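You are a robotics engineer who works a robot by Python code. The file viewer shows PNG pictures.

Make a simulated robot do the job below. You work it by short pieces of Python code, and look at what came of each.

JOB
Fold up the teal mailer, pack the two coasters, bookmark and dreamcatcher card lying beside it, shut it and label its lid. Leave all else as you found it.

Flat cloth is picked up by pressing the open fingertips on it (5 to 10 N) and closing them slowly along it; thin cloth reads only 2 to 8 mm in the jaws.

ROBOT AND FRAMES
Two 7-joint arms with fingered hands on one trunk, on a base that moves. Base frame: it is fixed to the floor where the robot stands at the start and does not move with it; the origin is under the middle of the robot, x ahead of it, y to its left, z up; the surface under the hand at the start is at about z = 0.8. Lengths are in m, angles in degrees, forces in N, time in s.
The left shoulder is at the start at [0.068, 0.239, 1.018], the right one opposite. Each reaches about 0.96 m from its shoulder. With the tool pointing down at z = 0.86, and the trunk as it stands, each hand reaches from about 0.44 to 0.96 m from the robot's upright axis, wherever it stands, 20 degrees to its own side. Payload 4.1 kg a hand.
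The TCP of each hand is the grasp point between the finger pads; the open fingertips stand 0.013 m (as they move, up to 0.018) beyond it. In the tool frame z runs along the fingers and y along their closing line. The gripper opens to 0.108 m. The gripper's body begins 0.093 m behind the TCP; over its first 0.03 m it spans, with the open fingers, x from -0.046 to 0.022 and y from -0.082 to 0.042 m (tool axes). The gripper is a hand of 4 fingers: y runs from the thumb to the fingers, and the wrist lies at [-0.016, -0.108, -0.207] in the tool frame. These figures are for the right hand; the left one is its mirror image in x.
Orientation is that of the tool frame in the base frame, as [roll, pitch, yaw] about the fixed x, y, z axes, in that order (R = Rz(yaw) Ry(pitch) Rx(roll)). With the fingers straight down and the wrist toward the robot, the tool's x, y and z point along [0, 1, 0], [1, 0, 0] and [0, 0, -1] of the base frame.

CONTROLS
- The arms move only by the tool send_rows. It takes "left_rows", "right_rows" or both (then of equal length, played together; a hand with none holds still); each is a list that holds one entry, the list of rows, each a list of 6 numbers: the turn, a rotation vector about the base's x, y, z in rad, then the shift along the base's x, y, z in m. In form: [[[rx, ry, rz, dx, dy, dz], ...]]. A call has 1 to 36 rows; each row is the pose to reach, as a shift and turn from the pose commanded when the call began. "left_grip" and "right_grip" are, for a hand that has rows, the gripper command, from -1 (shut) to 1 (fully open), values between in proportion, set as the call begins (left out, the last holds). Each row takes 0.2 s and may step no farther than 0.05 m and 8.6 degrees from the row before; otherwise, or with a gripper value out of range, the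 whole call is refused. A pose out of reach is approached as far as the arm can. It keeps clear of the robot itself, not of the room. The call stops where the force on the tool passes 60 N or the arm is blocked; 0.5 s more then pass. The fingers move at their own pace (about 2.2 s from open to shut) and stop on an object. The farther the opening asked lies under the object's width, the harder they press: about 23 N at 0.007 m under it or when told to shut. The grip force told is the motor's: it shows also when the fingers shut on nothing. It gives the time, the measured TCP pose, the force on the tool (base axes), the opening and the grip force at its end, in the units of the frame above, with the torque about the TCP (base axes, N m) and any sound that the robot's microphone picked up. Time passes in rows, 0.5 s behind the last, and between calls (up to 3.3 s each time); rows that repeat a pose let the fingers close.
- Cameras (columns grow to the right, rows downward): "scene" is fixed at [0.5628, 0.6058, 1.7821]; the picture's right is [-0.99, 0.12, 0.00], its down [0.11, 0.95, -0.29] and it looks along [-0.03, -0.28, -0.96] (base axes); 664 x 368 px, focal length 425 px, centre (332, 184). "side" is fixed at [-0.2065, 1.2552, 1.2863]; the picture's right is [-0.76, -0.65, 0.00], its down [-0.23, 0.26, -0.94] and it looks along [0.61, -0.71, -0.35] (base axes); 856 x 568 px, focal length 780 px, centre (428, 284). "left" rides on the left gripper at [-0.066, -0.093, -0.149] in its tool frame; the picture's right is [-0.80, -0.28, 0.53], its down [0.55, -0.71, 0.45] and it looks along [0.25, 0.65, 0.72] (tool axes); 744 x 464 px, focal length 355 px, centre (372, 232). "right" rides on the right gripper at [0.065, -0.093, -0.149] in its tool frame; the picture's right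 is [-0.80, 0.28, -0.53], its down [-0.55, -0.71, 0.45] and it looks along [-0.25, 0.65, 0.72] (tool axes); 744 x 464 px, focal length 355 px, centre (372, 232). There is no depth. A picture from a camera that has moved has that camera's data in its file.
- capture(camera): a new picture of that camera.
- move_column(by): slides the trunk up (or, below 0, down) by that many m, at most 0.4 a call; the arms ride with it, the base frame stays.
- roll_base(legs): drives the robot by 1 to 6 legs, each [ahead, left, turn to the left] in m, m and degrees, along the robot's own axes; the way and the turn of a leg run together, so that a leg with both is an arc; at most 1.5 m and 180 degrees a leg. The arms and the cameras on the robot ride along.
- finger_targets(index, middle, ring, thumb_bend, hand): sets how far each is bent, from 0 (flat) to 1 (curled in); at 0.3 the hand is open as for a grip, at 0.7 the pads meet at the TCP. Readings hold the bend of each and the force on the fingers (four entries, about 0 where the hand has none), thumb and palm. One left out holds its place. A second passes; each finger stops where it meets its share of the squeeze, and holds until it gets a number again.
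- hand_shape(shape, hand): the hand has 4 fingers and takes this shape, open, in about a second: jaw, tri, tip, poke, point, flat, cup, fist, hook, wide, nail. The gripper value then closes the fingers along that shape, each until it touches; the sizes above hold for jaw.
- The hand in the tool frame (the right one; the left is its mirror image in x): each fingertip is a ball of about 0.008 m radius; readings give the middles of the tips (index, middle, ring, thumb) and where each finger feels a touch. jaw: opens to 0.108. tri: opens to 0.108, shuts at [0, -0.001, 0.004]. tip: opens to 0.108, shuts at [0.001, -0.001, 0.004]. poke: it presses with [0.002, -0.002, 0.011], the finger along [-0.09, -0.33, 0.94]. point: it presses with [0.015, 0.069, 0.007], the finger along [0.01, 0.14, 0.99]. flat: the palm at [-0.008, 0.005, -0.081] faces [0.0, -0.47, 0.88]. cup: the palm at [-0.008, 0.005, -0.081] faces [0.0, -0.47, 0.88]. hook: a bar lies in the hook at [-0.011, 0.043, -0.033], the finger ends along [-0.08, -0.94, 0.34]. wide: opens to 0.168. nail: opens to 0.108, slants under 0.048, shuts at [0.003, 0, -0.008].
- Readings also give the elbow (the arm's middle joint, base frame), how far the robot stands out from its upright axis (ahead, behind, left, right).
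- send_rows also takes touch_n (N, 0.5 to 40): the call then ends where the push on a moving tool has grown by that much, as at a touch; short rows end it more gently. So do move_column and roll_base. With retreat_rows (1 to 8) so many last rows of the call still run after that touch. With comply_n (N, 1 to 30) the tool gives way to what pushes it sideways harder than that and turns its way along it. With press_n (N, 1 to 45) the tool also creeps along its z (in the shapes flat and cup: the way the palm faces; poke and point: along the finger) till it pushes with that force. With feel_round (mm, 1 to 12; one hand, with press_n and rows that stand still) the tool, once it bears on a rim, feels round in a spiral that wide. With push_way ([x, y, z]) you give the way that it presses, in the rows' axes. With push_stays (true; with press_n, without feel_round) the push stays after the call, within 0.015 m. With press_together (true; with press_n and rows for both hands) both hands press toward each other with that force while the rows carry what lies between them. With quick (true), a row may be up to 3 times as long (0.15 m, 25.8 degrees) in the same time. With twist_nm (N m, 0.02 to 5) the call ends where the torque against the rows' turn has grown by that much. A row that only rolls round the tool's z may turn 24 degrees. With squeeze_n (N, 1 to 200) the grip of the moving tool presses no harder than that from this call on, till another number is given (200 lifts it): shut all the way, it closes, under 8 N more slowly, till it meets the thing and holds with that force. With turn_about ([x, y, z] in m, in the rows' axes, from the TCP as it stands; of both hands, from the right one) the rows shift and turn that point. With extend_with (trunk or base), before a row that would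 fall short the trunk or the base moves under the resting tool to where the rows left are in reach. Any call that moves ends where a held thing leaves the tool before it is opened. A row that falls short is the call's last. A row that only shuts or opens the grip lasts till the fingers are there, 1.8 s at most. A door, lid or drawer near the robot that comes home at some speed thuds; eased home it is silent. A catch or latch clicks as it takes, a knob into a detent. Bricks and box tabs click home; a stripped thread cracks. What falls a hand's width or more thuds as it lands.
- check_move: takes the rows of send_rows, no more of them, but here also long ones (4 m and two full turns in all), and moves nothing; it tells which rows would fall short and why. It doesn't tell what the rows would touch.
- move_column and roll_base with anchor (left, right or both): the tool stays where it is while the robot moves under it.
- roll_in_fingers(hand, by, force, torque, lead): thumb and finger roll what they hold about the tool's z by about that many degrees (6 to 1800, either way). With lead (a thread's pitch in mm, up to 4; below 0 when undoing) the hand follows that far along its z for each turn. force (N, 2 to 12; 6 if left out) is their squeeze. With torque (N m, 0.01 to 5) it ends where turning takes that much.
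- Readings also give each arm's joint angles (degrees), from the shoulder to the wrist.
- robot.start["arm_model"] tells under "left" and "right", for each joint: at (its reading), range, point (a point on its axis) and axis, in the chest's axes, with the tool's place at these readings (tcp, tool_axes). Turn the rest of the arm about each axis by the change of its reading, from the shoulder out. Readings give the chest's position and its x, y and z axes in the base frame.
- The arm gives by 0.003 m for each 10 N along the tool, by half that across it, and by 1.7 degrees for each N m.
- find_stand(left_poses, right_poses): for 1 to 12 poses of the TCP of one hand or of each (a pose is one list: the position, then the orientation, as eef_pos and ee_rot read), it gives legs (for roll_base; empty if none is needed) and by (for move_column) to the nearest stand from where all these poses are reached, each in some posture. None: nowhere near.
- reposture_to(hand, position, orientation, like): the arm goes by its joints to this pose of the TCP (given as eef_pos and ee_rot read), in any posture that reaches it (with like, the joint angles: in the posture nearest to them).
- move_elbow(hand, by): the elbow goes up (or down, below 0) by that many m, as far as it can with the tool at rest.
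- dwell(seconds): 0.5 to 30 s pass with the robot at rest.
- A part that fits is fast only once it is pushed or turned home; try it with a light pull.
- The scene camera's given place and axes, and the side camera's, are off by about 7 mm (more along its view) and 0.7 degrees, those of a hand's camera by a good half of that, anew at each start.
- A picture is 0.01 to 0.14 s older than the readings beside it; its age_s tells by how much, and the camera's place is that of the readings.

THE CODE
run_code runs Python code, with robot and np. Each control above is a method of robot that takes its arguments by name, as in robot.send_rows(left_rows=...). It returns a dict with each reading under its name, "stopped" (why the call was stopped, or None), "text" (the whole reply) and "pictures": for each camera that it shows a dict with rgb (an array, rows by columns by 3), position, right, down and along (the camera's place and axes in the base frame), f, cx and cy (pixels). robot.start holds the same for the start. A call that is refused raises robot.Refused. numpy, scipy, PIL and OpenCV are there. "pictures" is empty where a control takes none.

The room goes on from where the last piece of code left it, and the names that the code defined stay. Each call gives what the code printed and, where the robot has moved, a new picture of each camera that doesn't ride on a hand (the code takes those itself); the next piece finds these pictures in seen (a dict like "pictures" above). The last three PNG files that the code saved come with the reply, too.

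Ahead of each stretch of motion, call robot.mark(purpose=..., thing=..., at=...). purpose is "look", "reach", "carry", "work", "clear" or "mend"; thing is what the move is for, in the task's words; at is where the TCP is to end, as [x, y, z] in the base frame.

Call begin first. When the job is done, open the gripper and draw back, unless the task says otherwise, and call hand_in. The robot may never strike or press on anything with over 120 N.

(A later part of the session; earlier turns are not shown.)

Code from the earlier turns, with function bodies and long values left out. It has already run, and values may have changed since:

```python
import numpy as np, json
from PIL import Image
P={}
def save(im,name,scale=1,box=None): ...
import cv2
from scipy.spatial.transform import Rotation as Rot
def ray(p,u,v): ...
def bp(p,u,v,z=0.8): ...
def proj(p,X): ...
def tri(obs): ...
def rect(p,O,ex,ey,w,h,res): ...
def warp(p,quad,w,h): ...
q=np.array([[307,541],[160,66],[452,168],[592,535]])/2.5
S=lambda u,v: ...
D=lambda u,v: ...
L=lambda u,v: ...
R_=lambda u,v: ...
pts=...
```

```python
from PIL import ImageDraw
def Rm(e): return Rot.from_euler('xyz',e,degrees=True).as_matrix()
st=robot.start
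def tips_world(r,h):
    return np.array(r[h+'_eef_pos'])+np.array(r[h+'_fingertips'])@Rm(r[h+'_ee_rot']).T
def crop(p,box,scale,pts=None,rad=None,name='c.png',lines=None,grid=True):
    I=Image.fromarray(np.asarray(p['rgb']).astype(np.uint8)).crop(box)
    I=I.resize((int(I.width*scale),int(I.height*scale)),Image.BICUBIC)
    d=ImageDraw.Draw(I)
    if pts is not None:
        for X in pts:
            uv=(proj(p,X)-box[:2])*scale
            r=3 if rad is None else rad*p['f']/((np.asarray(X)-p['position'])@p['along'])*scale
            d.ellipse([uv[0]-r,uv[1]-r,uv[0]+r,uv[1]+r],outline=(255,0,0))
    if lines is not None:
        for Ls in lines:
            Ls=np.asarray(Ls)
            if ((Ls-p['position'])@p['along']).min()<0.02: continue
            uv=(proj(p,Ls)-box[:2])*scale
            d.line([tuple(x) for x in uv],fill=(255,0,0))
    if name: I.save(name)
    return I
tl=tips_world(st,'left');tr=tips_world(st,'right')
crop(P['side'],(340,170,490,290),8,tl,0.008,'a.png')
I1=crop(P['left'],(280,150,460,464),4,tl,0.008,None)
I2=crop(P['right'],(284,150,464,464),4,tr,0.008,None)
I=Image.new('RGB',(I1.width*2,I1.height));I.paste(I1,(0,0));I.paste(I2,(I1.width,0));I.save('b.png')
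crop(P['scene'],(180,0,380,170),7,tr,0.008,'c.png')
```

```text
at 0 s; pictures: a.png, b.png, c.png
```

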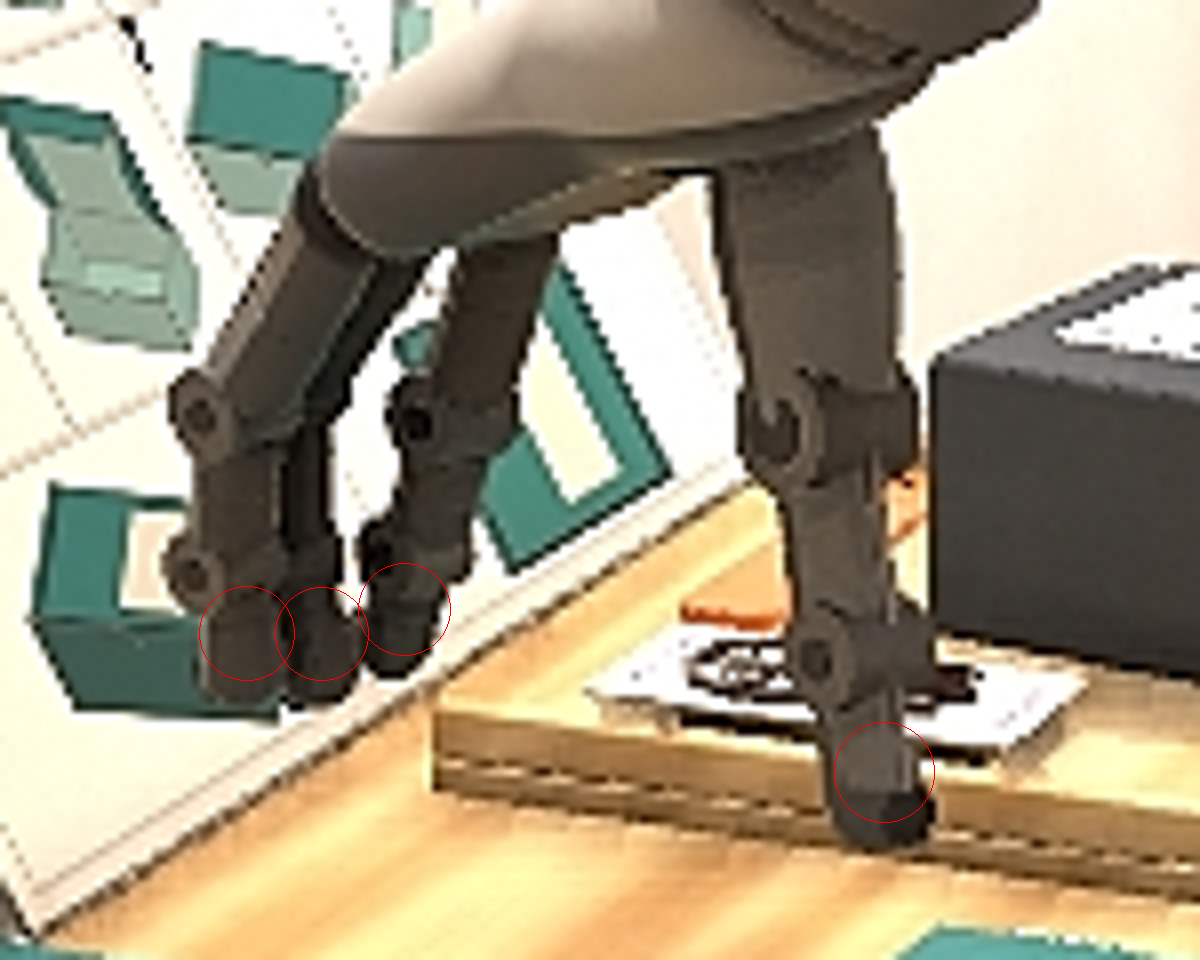

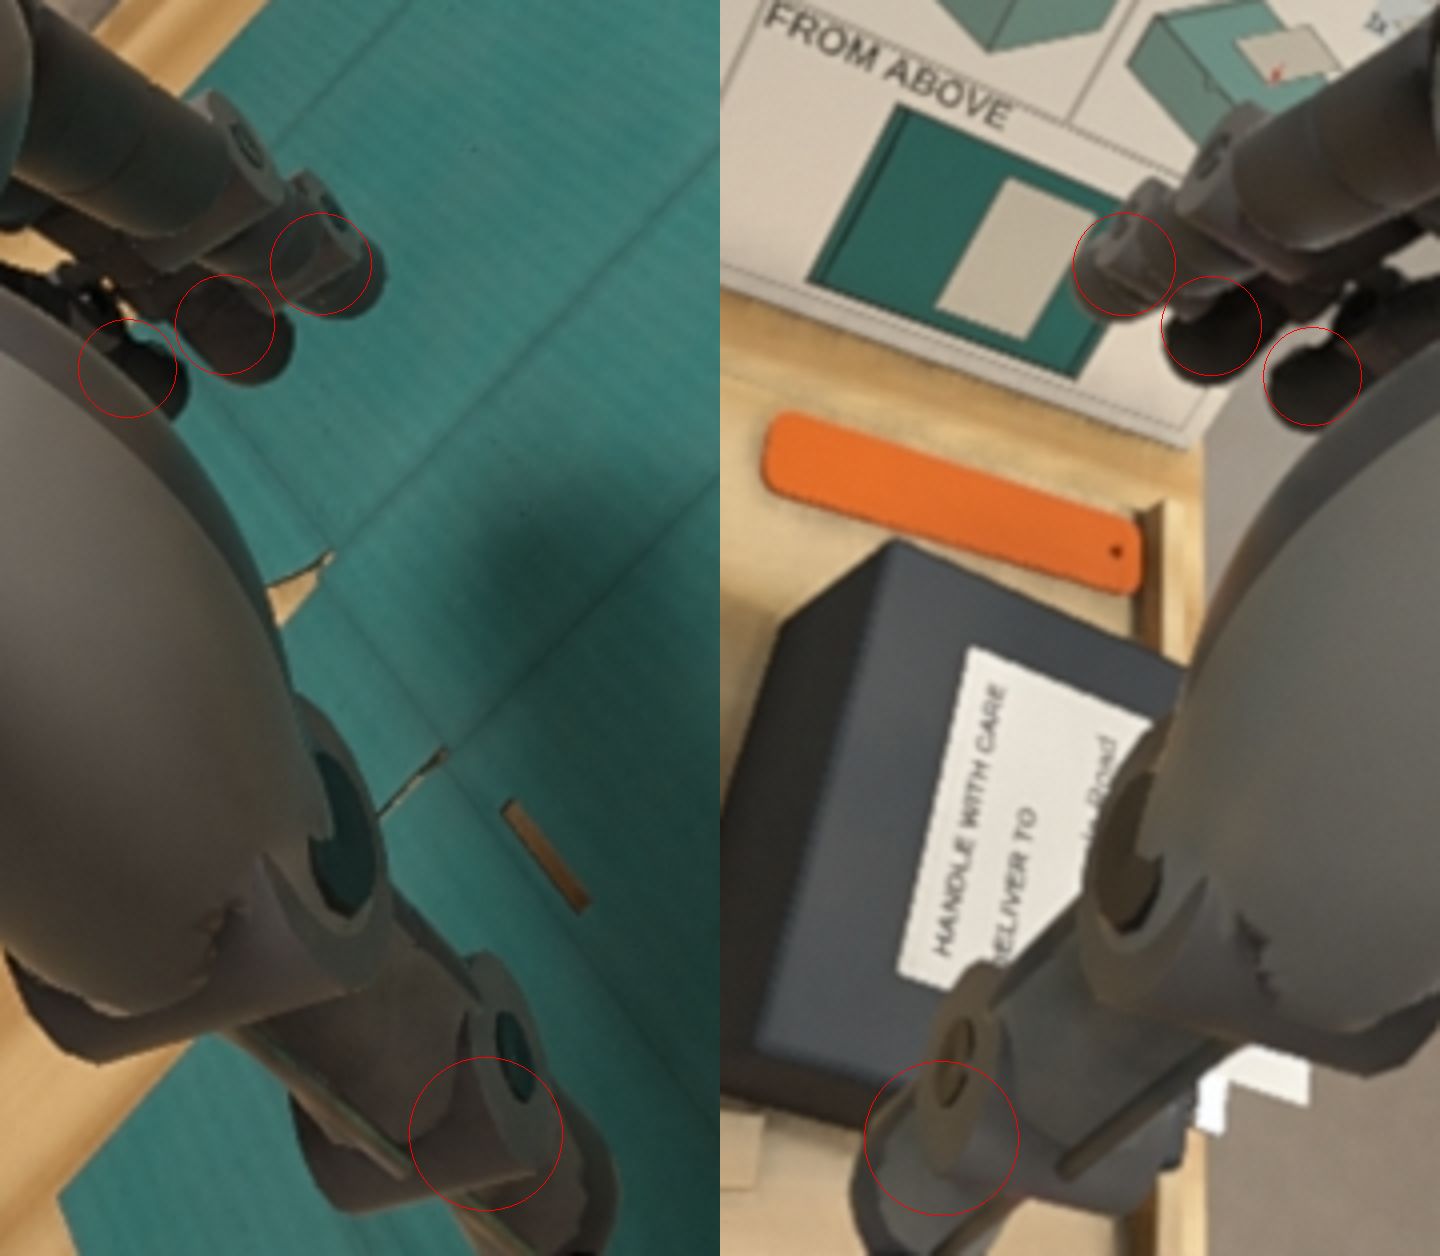

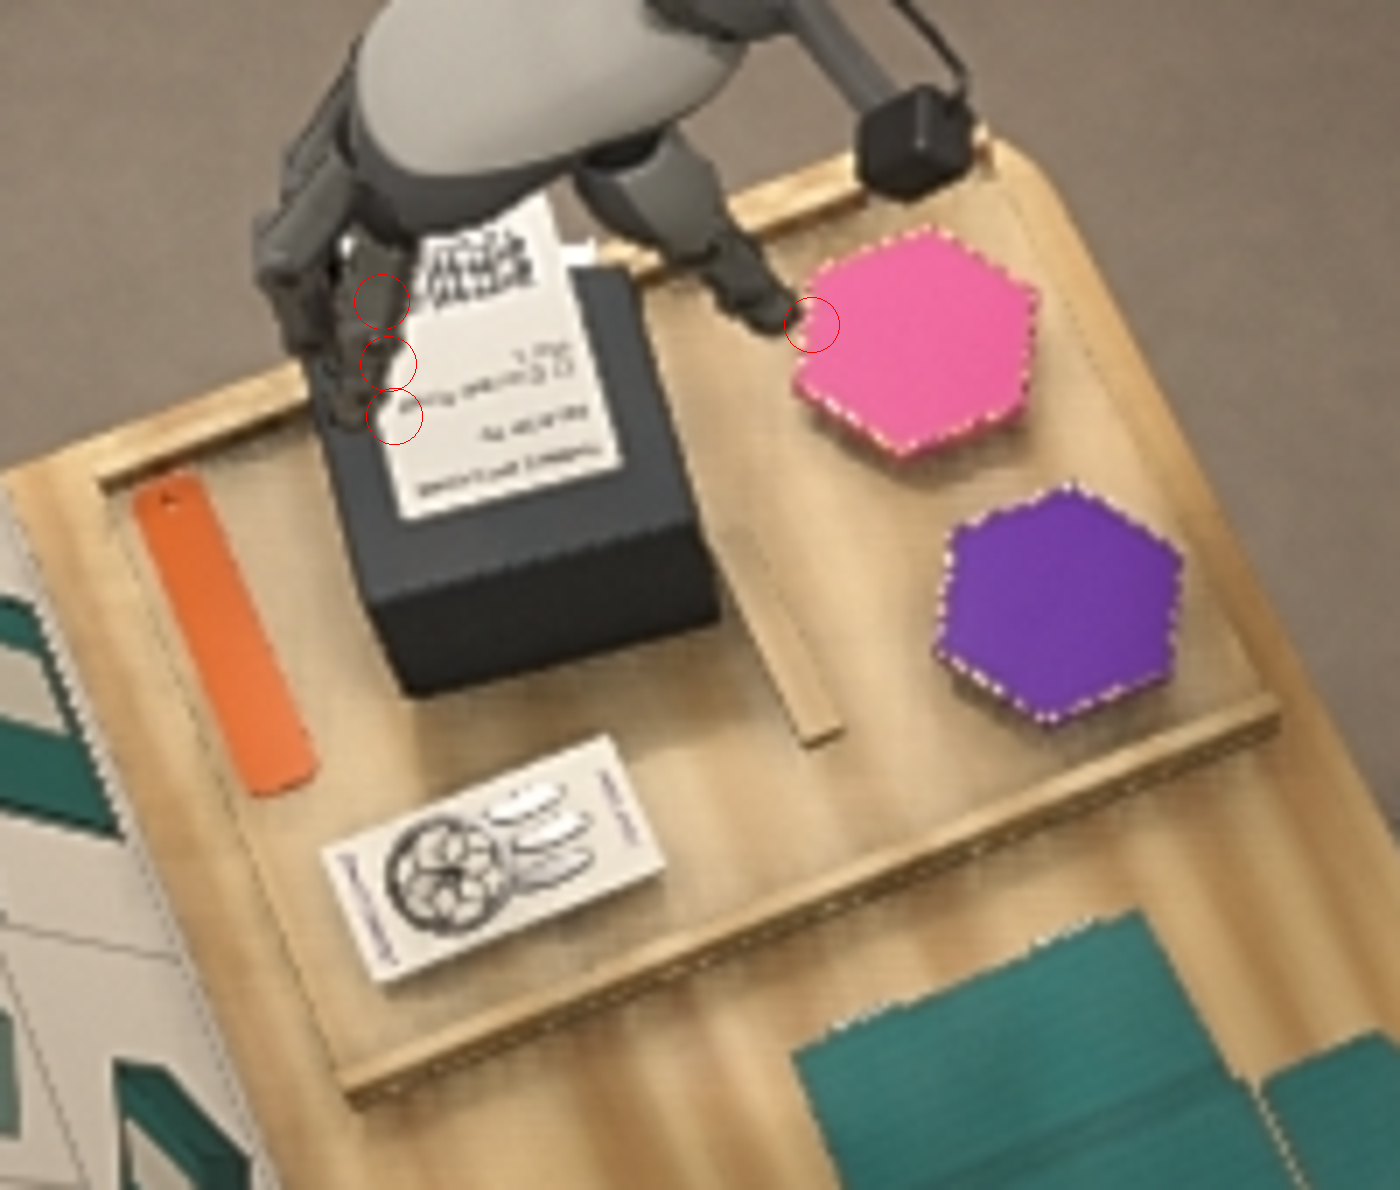

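```python
from scipy.optimize import least_squares
def corr(p,x):
    # x: rotvec (camera axes), shift (camera axes)
    M=np.stack([p['right'],p['down'],p['along']],1)
    U,_,Vt=np.linalg.svd(M);M=U@Vt
    M2=M@Rot.from_rotvec(x[:3]).as_matrix()
    q=dict(p);q['position']=p['position']+M@x[3:6];q['right'],q['down'],q['along']=M2.T
    return q
names={id(P[c]):c for c in P}
pts.update({'base_FL':[D(793,628)],
 'slotRB_o':[S(805,503),D(724,407),L(1135,367)],
 'slotRF_f':[S(908,462),D(914,437),L(1416,497)],
 'slotLB_b':[S(901,714),D(539,569),L(815,702)],
 'earRB':[S(752,450),D(733,355),L(1195,231)],
 'lidRflap':[S(583,540),L(921,177)],
 'stand':[S(400,615),D(195,282),L(773,125)],
})
del pts['base_FL']
known=[]
for i,(u,v) in zip([2,1,0,3],[(243,660),(318,665),(397,636),(885,805)]): known.append(('side',tl[i]+[0,0,-0.002],340+u/8,170+v/8,2.0))
for i,(u,v) in zip([0,3],[(355,405),(775,310)]): known.append(('scene',tr[i]+[0,0,-0.002],180+u/7,v/7,1.0))
for i,(u,v) in zip([0,1,2],[(337,272),(245,338),(140,378)]): known.append(('left',tl[i]+[0,0,-0.002],280+u/4,150+v/4,3.0))
for i,(u,v) in zip([0,1,2],[(398,275),(487,338),(593,383)]): known.append(('right',tr[i]+[0,0,-0.002],284+u/4,150+v/4,3.0))
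cams=['scene','side','left','right'];keys=list(pts)
def res(x):
    C={c:corr(P[c],x[6*i:6*i+6]) for i,c in enumerate(cams)}
    r=[]
    for i,c in enumerate(cams):
        s=1 if i<2 else 0.55
        r+=list(x[6*i:6*i+3]/(np.radians(0.5)*s))+list(x[6*i+3:6*i+6]/(np.array([.005,.005,.008])*s))
    z=x[24]; r.append((z-0.802)/0.005)
    for j,k in enumerate(keys):
        X=np.array([x[25+2*j],x[26+2*j],z])
        for p,u,v in pts[k]:
            r+=list((proj(C[names[id(p)]],X)-[u,v])/0.7)
    for c,X,u,v,s in known: r+=list((proj(C[c],X)-[u,v])/s)
    return np.array(r)
x0=np.r_[np.zeros(24),0.802,np.concatenate([tri(pts[k])[0][:2] for k in keys])]
sol=least_squares(res,x0,loss='soft_l1');x=sol.x
print(sol.cost,x[24]);
CAL={c:x[6*i:6*i+6].copy() for i,c in enumerate(cams)}
for c in cams: print(c,np.degrees(CAL[c][:3]).round(2),(CAL[c][3:]*1000).round(1))
W={k:x[25+2*j:27+2*j] for j,k in enumerate(keys)}
for k in keys: print(k,W[k].round(4))
print(np.abs(res(x)).round(1))
```

```text
17.9589646656119 0.8013530173714974
scene [-0.31  0.55  0.32] [ 1.2  1.4 -3.8]
side [ 0.28  0.05 -0.04] [ 1.3  2.  -3.7]
left [ 0.52 -0.22 -0.01] [-1.3  0.7  4.9]
right [-0.08  0.01 -0.05] [-0.7 -0.7  3. ]
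Rin_back [0.6032 0.2262]
Rin_front [0.4738 0.1867]
Lin_back [0.4542 0.7161]
Lin_front [0.3256 0.6775]
base_BR [0.5685 0.3671]
base_FR [0.425  0.3212]
base_BL [0.5044 0.5802]
lid_BR [0.632  0.3939]
lid_BL [0.5722 0.5918]
card [0.7502 0.3683]
slotRB_o [0.5471 0.365 ]
slotRF_f [0.4424 0.3327]
slotLB_b [0.4849 0.5688]
earRB [0.593  0.3029]
lidRflap [0.7558 0.3716]
stand [0.9302 0.4229]
[0.6 1.1 0.6 0.2 0.3 0.5 0.6 0.1 0.1 0.3 0.4 0.5 1.9 0.8 0.  0.5 0.3 1.1
 0.3 0.  0.2 0.2 0.3 0.7 0.1 0.5 0.3 1.3 1.1 0.2 0.  0.2 0.4 0.2 0.  0.1
 0.2 0.4 1.  0.5 0.2 0.3 1.6 0.5 0.4 0.5 0.5 0.3 0.6 0.1 0.5 0.6 0.3 0.3
 0.3 1.1 0.3 0.6 0.  0.1 0.2 0.3 0.2 0.8 0.4 0.3 0.1 0.2 1.  0.2 0.1 0.3
 0.  0.1 0.2 1.4 1.2 0.1 0.2 0.  0.6 0.2 1.3 0.1 0.2 0.2 0.3 0.5 1.1 1.
 1.2 0.4 0.2 0.2 0.5 0.7 0.1 0.2 0.1 0.8 0.5 0.  0.4 0.1 0.3 1.9 0.7 1.
 0.6 0.2 0.5 0.  0.6 0.1 0.2 0.4 0.2 0.4 0.1 0.3 0.2 0.9 0.2 0.5 0.2 0.1
 0.2 0.3 0.4 0.1 0.1 0.3 0.4 0.4 0.2 0.2 0.3 0.1 0.2]
at 0 s; pictures: none, as the robot has not moved
```

```python
def cp(c,p=None): return corr(P[c] if p is None else p,CAL[c])
ctr=(W['Rin_back']+W['Rin_front']+W['Lin_back']+W['Lin_front'])/4
vv=(W['Lin_back']+W['Lin_front']-W['Rin_back']-W['Rin_front']);vv/=np.linalg.norm(vv)
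YAW=np.degrees(np.arctan2(-vv[0],vv[1]));print(ctr,YAW)
O=np.array([ctr[0],ctr[1],0.]);EU=np.array([vv[1],-vv[0],0]);EV=np.array([vv[0],vv[1],0]);EZ=np.array([0,0,1.])
def T(u,v,z): return O+u*EU+v*EV+z*EZ
def toT(X):
    X=np.asarray(X)-O;return np.stack([X@EU,X@EV,X[...,2]],-1)
def topview(p,u0,u1,v0,v1,z,res=0.0005,name='t.png',step=0.02,lines=None):
    im=rect(p,T(u1,v1,z),-EV,-EU,v1-v0,u1-u0,res)
    I=Image.fromarray(im);d=ImageDraw.Draw(I,'RGBA')
    for u in np.arange(np.ceil(u0/step),np.floor(u1/step)+1)*step:
        y=(u1-u)/res;d.line([(0,y),(I.width,y)],fill=(255,255,0,50));d.text((2,y),'%d'%round(u*1000),fill=(255,0,0))
    for v in np.arange(np.ceil(v0/step),np.floor(v1/step)+1)*step:
        xx=(v1-v)/res;d.line([(xx,0),(xx,I.height)],fill=(255,255,0,50));d.text((xx,2),'%d'%round(v*1000),fill=(255,0,0))
    if lines is not None:
        for Ls in lines:
            q=toT(np.asarray(Ls));d.line([((v1-a[1])/res,(u1-a[0])/res) for a in q],fill=(255,0,0,200))
    if name:I.save(name)
    return I
topview(cp('left'),-0.18,0.38,-0.3,0.3,0.8015,0.0004,'a.png')
topview(cp('side'),-0.18,0.38,-0.3,0.3,0.8015,0.0004,'b.png')
topview(cp('scene'),-0.2,0.48,-0.65,0.35,0.8015,0.0006,'c.png')
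```

```text
[0.46419094 0.45161857] 16.85548281388029
at 0 s; pictures: a.png, b.png, c.png
```

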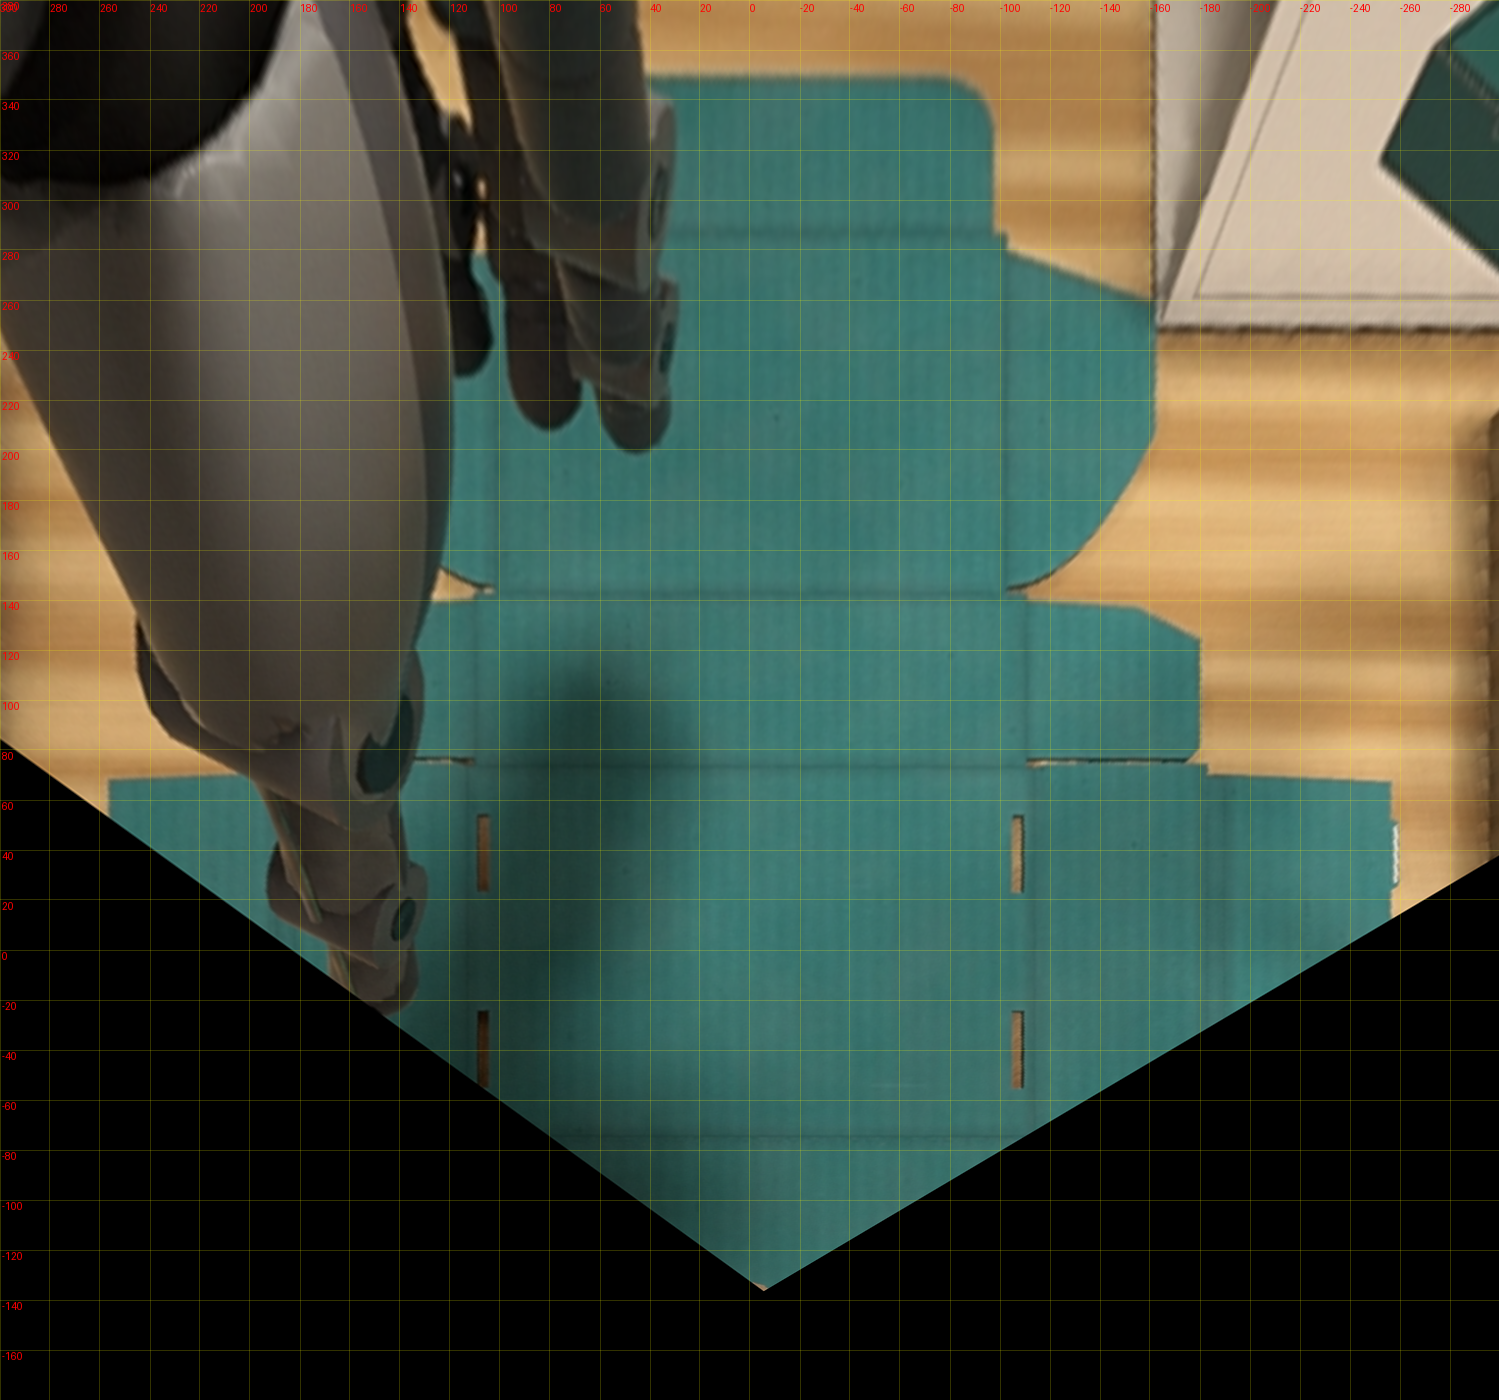

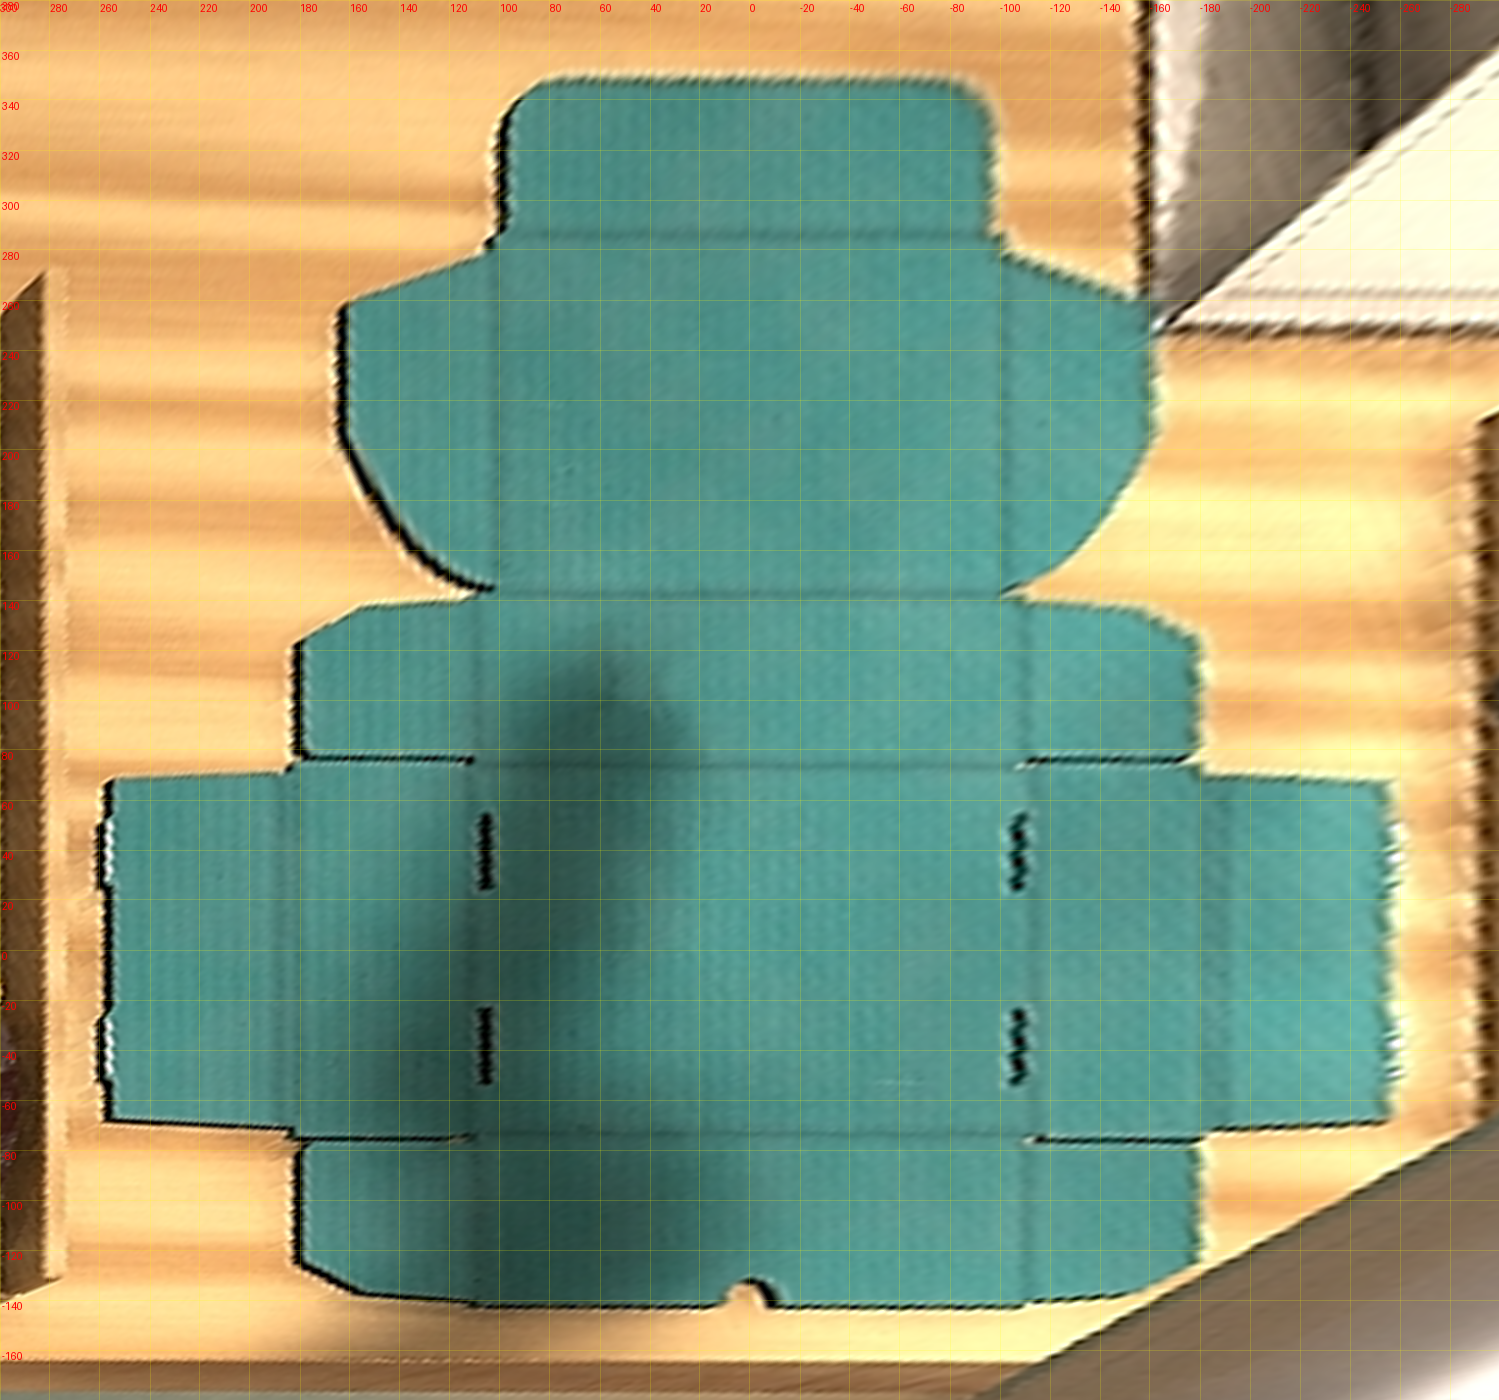

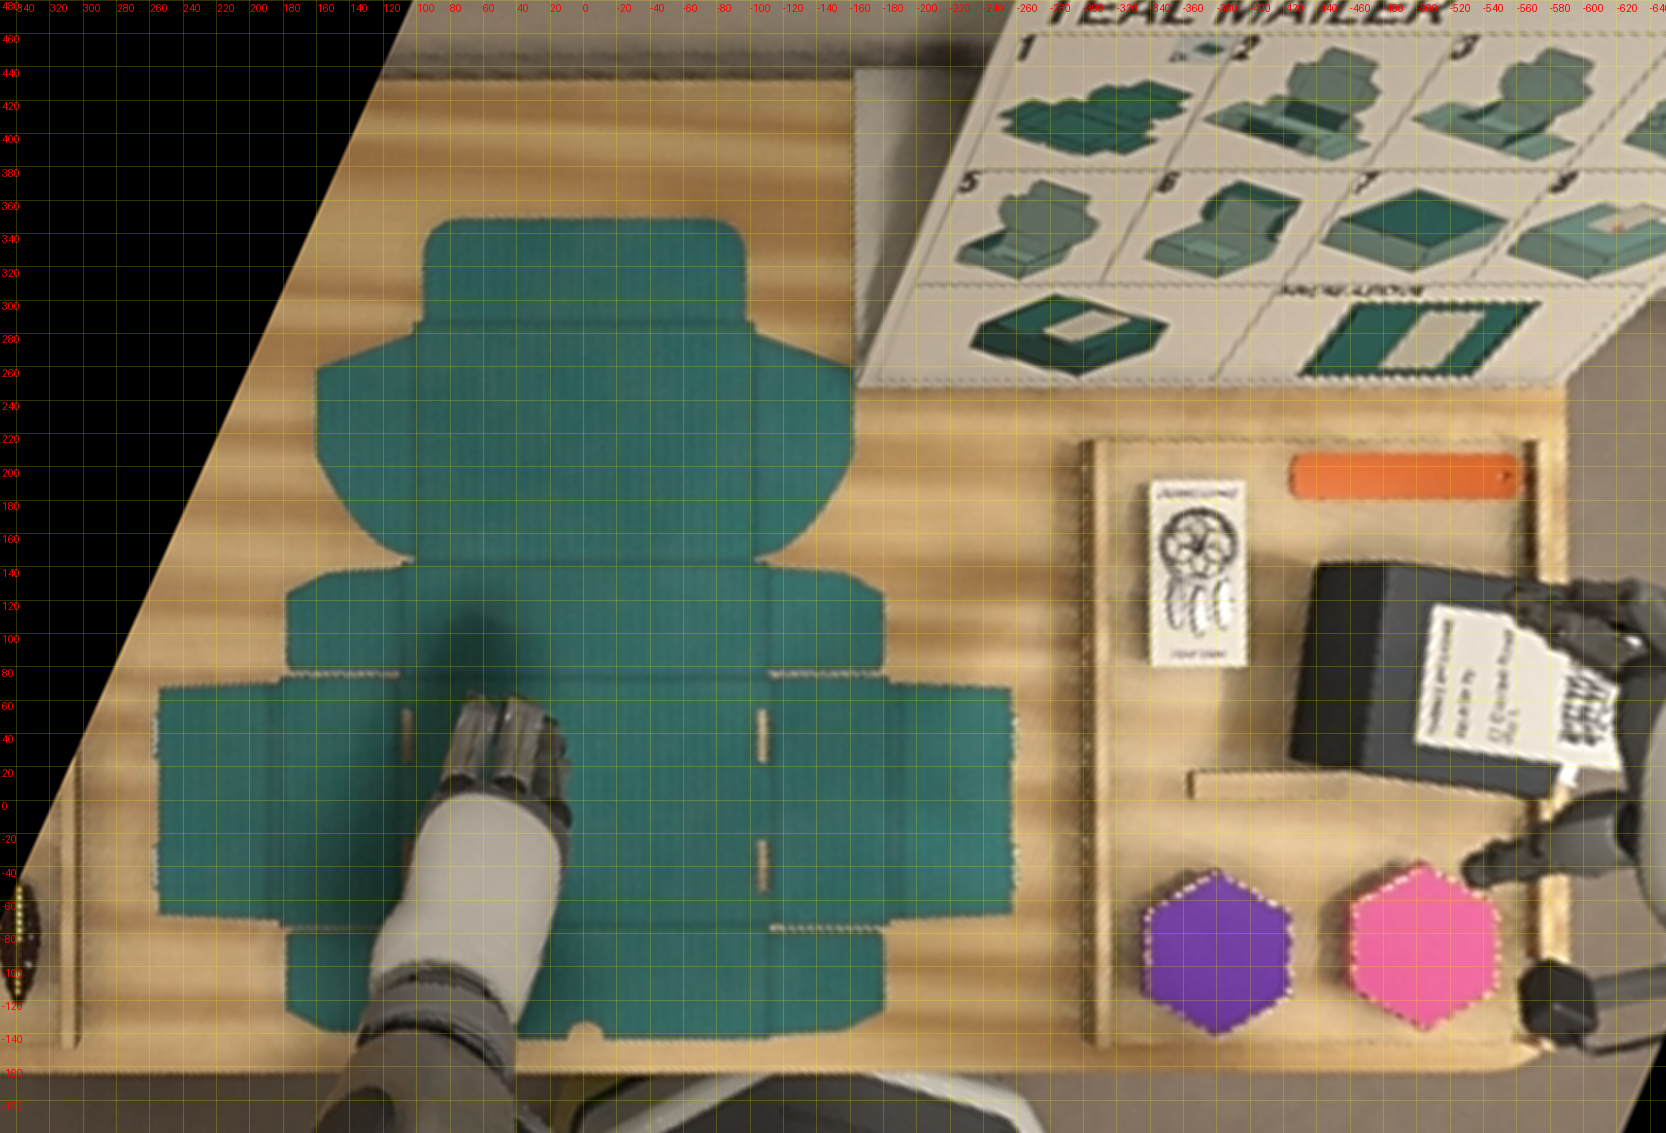

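```python
AM=robot.start['arm_model']
def fk(h,q,full=False):
    m=AM[h];R=np.eye(3);t=np.zeros(3);ptsj=[];axs=[]
    for i in range(7):
        a=np.array(m['axis'][i]);a/=np.linalg.norm(a);p=np.array(m['point'][i])
        ptsj.append(R@p+t);axs.append(R@a)
        Ri=Rot.from_rotvec(a*np.radians(q[i]-m['at'][i])).as_matrix()
        t=t+R@(p-Ri@p);R=R@Ri
    A=np.array(m['tool_axes']).T
    U,_,Vt=np.linalg.svd(A);A=U@Vt
    X=R@np.array(m['tcp'])+t
    return (X,R@A,np.array(ptsj),np.array(axs)) if full else (X,R@A)
def ik(h,X,Rt,q0=None,iters=60):
    rg=np.array(AM[h]['range']);q=np.array(AM[h]['at'] if q0 is None else q0,float)
    mid=rg.mean(1);half=(rg[:,1]-rg[:,0])/2
    for it in range(iters):
        x,R,pj,ax=fk(h,q,True)
        e=np.r_[X-x,0.3*Rot.from_matrix(Rt@R.T).as_rotvec()]
        J=np.vstack([np.cross(ax,x-pj).T,0.3*ax.T])
        Ji=J.T@np.linalg.inv(J@J.T+1e-4*np.eye(6))
        g=-((q-mid)/half)**5*0.3*(it<iters-10)
        dq=Ji@e+(np.eye(7)-Ji@J)@g
        s=max(1,np.abs(dq).max()/0.3)
        q=np.clip(q+np.degrees(dq/s),rg[:,0],rg[:,1])
    x,R,pj,ax=fk(h,q,True)
    err=np.linalg.norm(np.r_[X-x,0.3*Rot.from_matrix(Rt@R.T).as_rotvec()])
    return q,err,np.minimum(q-rg[:,0],rg[:,1]-q).min(),pj[3]
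R0=np.array([[0,1,0],[1,0,0],[0,0,-1.]]).T
def ori(psi,al=0,be=0):
    # in table axes: psi yaw of tool y; al>0 fingers point forward (thumb low); be>0 fingers point to the left
    return Rot.from_euler('z',psi,degrees=True).as_matrix()@Rot.from_euler('x',be,degrees=True).as_matrix()@Rot.from_euler('y',-al,degrees=True).as_matrix()@R0
print(ori(0,20).round(2),ori(0,0,20).round(2))
tests=[('left',(0,.05,.81),(-45,0)),('right',(-.12,-.07,.81),(0,20)),('right',(-.06,-.07,.87),(0,20)),('left',(.22,.13,.81),(-90,20)),('left',(.1,.1,.81),(-90,20)),
('left',(0,.22,.81),(-90,20)),('left',(0,.08,.9),(-90,0)),('left',(0,.08,.83),(-90,-20)),('right',(0,-.22,.81),(90,20)),('right',(0.07,-.1,1.05),(30,40)),('right',(.19,-.48,.82),(0,0)),('right',(.13,-.36,.82),(70,0)),('right',(-.09,-.49,.82),(30,0)),('right',(.06,-.56,.89),(90,70)),('right',(-.05,-.02,.88),(0,70))]
for dist in [0.58,0.64]:
  for zc in [1.018,1.12,1.22,1.32]:
    out=[]
    for h,X,o in tests:
        q,e,m,el=ik(h,np.array(X)-[-dist,0,zc],ori(*o),[40,50,0,90,0,(-50 if h=='left' else 50),0],40)
        out.append('%3d'%m if e<0.003 else ' --')
    print(dist,zc,' '.join(out))
```

```text
[[ 0.    0.94  0.34]
 [ 1.    0.    0.  ]
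 [ 0.    0.34 -0.94]] [[ 0.    1.    0.  ]
 [ 0.94  0.    0.34]
 [ 0.34  0.   -0.94]]
0.58 1.018  19   4   2  --  40  38  33  34  55  14  50  47  23  --  20
0.58 1.12  24  10  12  --  42  41  32  35  61  14  55  49  10  --  --
0.58 1.22  33  22  21  --  44  43  36  41  61  18  63  40  29  --   5
0.58 1.32  44  30  30  --  42  43  44  45  54  26  45  16  42  --  18
0.64 1.018  30  10   5  --  35  34  37  36  51  25  51  26  16  --  23
0.64 1.12  35  17  20  --  37  37  42  40  54  25  51  19  31  --  --
0.64 1.22  44  28  28  --  33  38  46  42  53  29  36  --  37  --   2
0.64 1.32  42  29  30  --  --  37  49  46  32  36  --  --  50  --  17
at 0 s; pictures: none, as the robot has not moved
```

```python
def show(r,hs=('left','right')):
    print('t',r['time'],'stopped:',r['stopped'])
    for h in hs:
        print(' ',h,'T',(toT(r[h+'_eef_pos'])*1000).round(1),'rot',r[h+'_ee_rot'],'F',(np.array(r[h+'_contact_force'])@np.stack([EU,EV,EZ],1)).round(1),'w',r[h+'_gripper_width'],'ff',r[h+'_finger forces'],'q',r[h+'_joint angles'])
    for ln in r['text'].split('\n'):
        if any(k in ln.lower() for k in ['sound','heard','click','thud','touch','short','micro']): print('  >>',ln)
robot.mark(purpose='reach',thing='teal mailer',at=[0.4453,0.5142,0.962])
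r=robot.move_column(by=0.23,anchor='both');show(r)
th=np.radians(YAW);V=np.array([[np.sin(th),-(1-np.cos(th))],[1-np.cos(th),np.sin(th)]])/th
d=T(-0.60,0,0)[:2]-np.array(r['robot x, y, heading'][:2]);leg=np.linalg.solve(V,d);print(leg)
r=robot.roll_base(legs=[[float(leg[0]),float(leg[1]),float(YAW)]],anchor='both');show(r);print(r['text'])
print(toT(np.r_[r['robot x, y, heading'][:2],0]))
```

```text
t 4.0 stopped: None
  left T [ -1.5  65.6 960.4] rot [-180.0, 0.1, 89.9] F [ 0.4 -0.   0.6] w 0.1077 ff [0.0, 0.1, 0.0, 0.1, 0.1, 0.1] q [-16.5, 58.0, 18.0, 132.0, 52.1, -75.1, 23.0]
  right T [  60.1 -392.  1037.1] rot [-179.9, 0.1, 90.0] F [-0.4  0.5 -0.3] w 0.1078 ff [0.0, 0.0, 0.1, 0.1, 0.0, 0.0] q [95.3, 25.9, -80.8, 85.1, -118.8, 77.3, -96.3]
[-0.06907172  0.28796587]
t 10.6 stopped: None
  left T [3.000e-01 6.470e+01 9.605e+02] rot [-179.8, -0.2, 90.2] F [-0.1  0.  -0.6] w 0.1077 ff [0.0, 0.0, 0.1, 0.0, 0.0, 0.0] q [38.7, 26.3, -42.0, 120.5, 23.5, -96.5, 47.1]
  right T [  60.6 -392.  1037.1] rot [-179.7, -0.1, 89.8] F [-0.2 -0.6 -1.2] w 0.1078 ff [0.1, 0.0, 0.1, 0.0, 0.0, 0.0] q [80.0, 81.1, -82.5, 96.4, -111.7, 57.4, -120.1]
time: 10.6
left_eef_pos: [0.4457, 0.5136, 0.9605]
left_ee_rot: [-179.8, -0.2, 90.2]
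left_contact_force: [-0.1, 0.0, -0.6]
left_wrist_torque: [0.01, 0.02, -0.01]
left_gripper_width: 0.1077
left_gripper_force: 0.0
left_shape: jaw
left_bend: [0.3, 0.3, 0.3, 0.3]
left_finger forces: [0.0, 0.0, 0.1, 0.0, 0.0, 0.0]
left_fingertips: [[-0.0091, 0.0603, 0.0043], [0.0101, 0.0615, 0.0043], [0.0273, 0.0624, 0.0002], [0.0078, -0.0609, 0.0023]]
left_joint angles: [38.7, 26.3, -42.0, 120.5, 23.5, -96.5, 47.1]
left_elbow: [0.1143, 0.7194, 0.9926]
right_eef_pos: [0.6359, 0.094, 1.0371]
right_ee_rot: [-179.7, -0.1, 89.8]
right_contact_force: [0.0, -0.6, -1.2]
right_wrist_torque: [0.01, -0.03, 0.01]
right_gripper_width: 0.1078
right_gripper_force: 0.1
right_shape: jaw
right_bend: [0.3, 0.3, 0.3, 0.3]
right_finger forces: [0.1, 0.0, 0.1, 0.0, 0.0, 0.0]
right_fingertips: [[0.0082, 0.0614, 0.0025], [-0.0099, 0.0624, 0.0035], [-0.0281, 0.0625, -0.0003], [-0.0073, -0.0603, 0.0022]]
right_joint angles: [80.0, 81.1, -82.5, 96.4, -111.7, 57.4, -120.1]
right_elbow: [0.3258, -0.1765, 1.3328]
trunk travel left (down, up): [-0.755, 0.185]
robot x, y, heading: [-0.111, 0.2759, 16.5]
stands out: [0.739, 0.289, 0.435, 0.639]
chest position: [-0.1044, 0.2768, 1.2477]
chest axes: [[0.9574, 0.2888, -0.0041], [-0.2888, 0.9574, 0.0015], [0.0044, -0.0002, 1.0]]
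[-0.60143139 -0.00138794  0.        ]
at 11 s; pictures: scene, side
```

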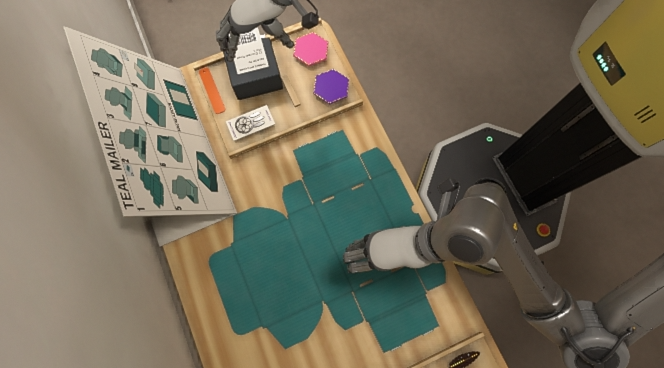

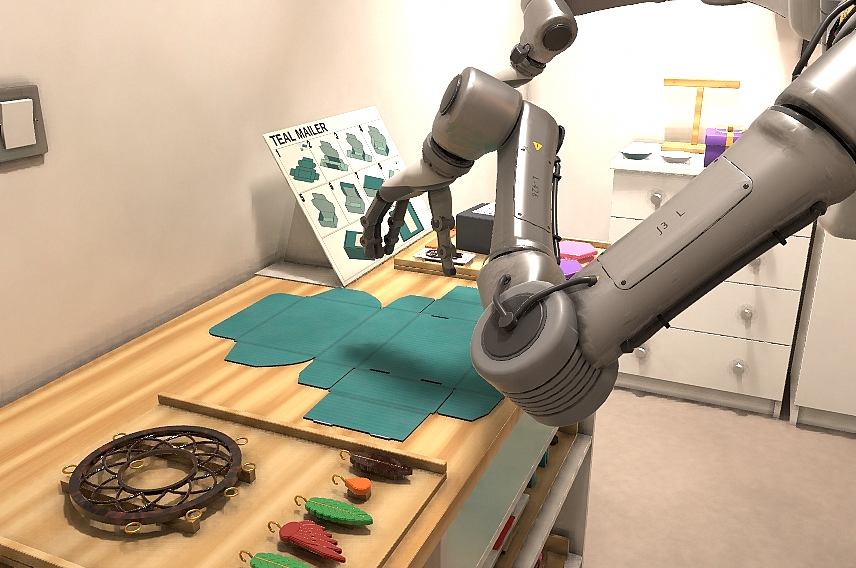

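```python
B=np.stack([EU,EV,EZ],1)   # table axes -> base axes
last=r
def cur(h): return toT(last[h+'_eef_pos']),B.T@Rm(last[h+'_ee_rot'])
def G(w): return float(np.clip(2*w/0.108-1,-1,1))
from scipy.spatial.transform import Slerp
from scipy.interpolate import PchipInterpolator
def path(h,wps,v=0.04,w=7.5,ease=True,n=None):
    # wps: list of (posT,RT); smooth curve through them, from the present pose
    p0,Ra=cur(h);Ps=[p0]+[np.asarray(a,float) for a,_ in wps];Rs=[Ra]
    for _,b in wps: Rs.append(Rs[-1] if b is None else b)
    s=[0]
    for i in range(1,len(Ps)):
        s.append(s[-1]+max(np.linalg.norm(Ps[i]-Ps[i-1])/v,np.degrees(Rot.from_matrix(Rs[i]@Rs[i-1].T).magnitude())/w,1e-3))
    f=PchipInterpolator(s,np.array(Ps));sl=Slerp(s,Rot.from_matrix(np.array(Rs)))
    N=n or max(1,int(np.ceil(s[-1]+(1.5 if ease else 0))))
    while True:
        st_=np.ones(N)
        if ease and N>=3: st_[0]=0.55;st_[-1]=0.35
        if ease and N>=5: st_[-2]=0.75
        ts=np.minimum(np.cumsum(st_)/st_.sum()*s[-1],s[-1])
        out=[(f(t),sl(t).as_matrix()) for t in ts]
        prev=(p0,Ra);ok=True
        for a in out:
            if np.linalg.norm(a[0]-prev[0])>0.0495 or np.degrees(Rot.from_matrix(a[1]@prev[1].T).magnitude())>8.5: ok=False
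            prev=a
        if ok: return out
        N+=1
def torows(h,poses):
    p0,Ra=cur(h)
    return [[[float(x) for x in np.r_[B@Rot.from_matrix(R@Ra.T).as_rotvec(),B@(p-p0)]] for p,R in poses]]
def build(left=None,right=None,v=0.04,w=7.5,ease=True,raw=False):
    W_={h:x for h,x in (('left',left),('right',right)) if x is not None}
    if raw: ps=W_
    else:
        ps={h:path(h,x,v,w,ease) for h,x in W_.items()}
        while len(set(len(x) for x in ps.values()))>1:
            N=max(len(x) for x in ps.values());ps={h:path(h,x,v,w,ease,N) for h,x in W_.items()}
    return {h+'_rows':torows(h,x) for h,x in ps.items()}
LOG=[]
def go(left=None,right=None,v=0.04,w=7.5,ease=True,raw=False,quiet=False,**kw):
    global last
    a=build(left,right,v,w,ease,raw)
    last=robot.send_rows(**a,**kw);LOG.append(last)
    if not quiet: show(last)
    return last
def chk(left=None,right=None,v=0.04,w=7.5,raw=False):
    a=build(left,right,v,w,True,raw);print('rows',[len(x[0]) for x in a.values()]);print(robot.check_move(**a)['text'])
def mark(p,thing,X): robot.mark(purpose=p,thing=thing,at=[float(a) for a in T(*X)])
def do(fn,**kw):
    global last
    last=getattr(robot,fn)(**kw);LOG.append(last);show(last);return last
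SH=[]
def cap(c):
    p=robot.capture(camera=c)['pictures'][c];SH.append((c,p,last));return cp(c,p)
def tipsT(h):
    p,R=cur(h);return p+np.array(last[h+'_fingertips'])@R.T
def TT(X):
    X=np.asarray(X,float);return O+X@B.T
chk(left=[((0.01,0.06,0.83),ori(-70))],right=[((0.0,-0.3,1.0),ori(0,5)),((-0.115,-0.07,0.86),ori(0,15))])
```

```text
rows [12, 12]
every row is in reach
left fingertips at the last pose, as now bent (base frame): [[0.484, 0.459, 0.828], [0.5, 0.47, 0.828], [0.515, 0.48, 0.832], [0.424, 0.566, 0.83]]
right fingertips at the last pose, as now bent (base frame): [[0.427, 0.378, 0.874], [0.433, 0.36, 0.874], [0.438, 0.342, 0.878], [0.318, 0.328, 0.844]]
at 11 s; pictures: scene, side
```

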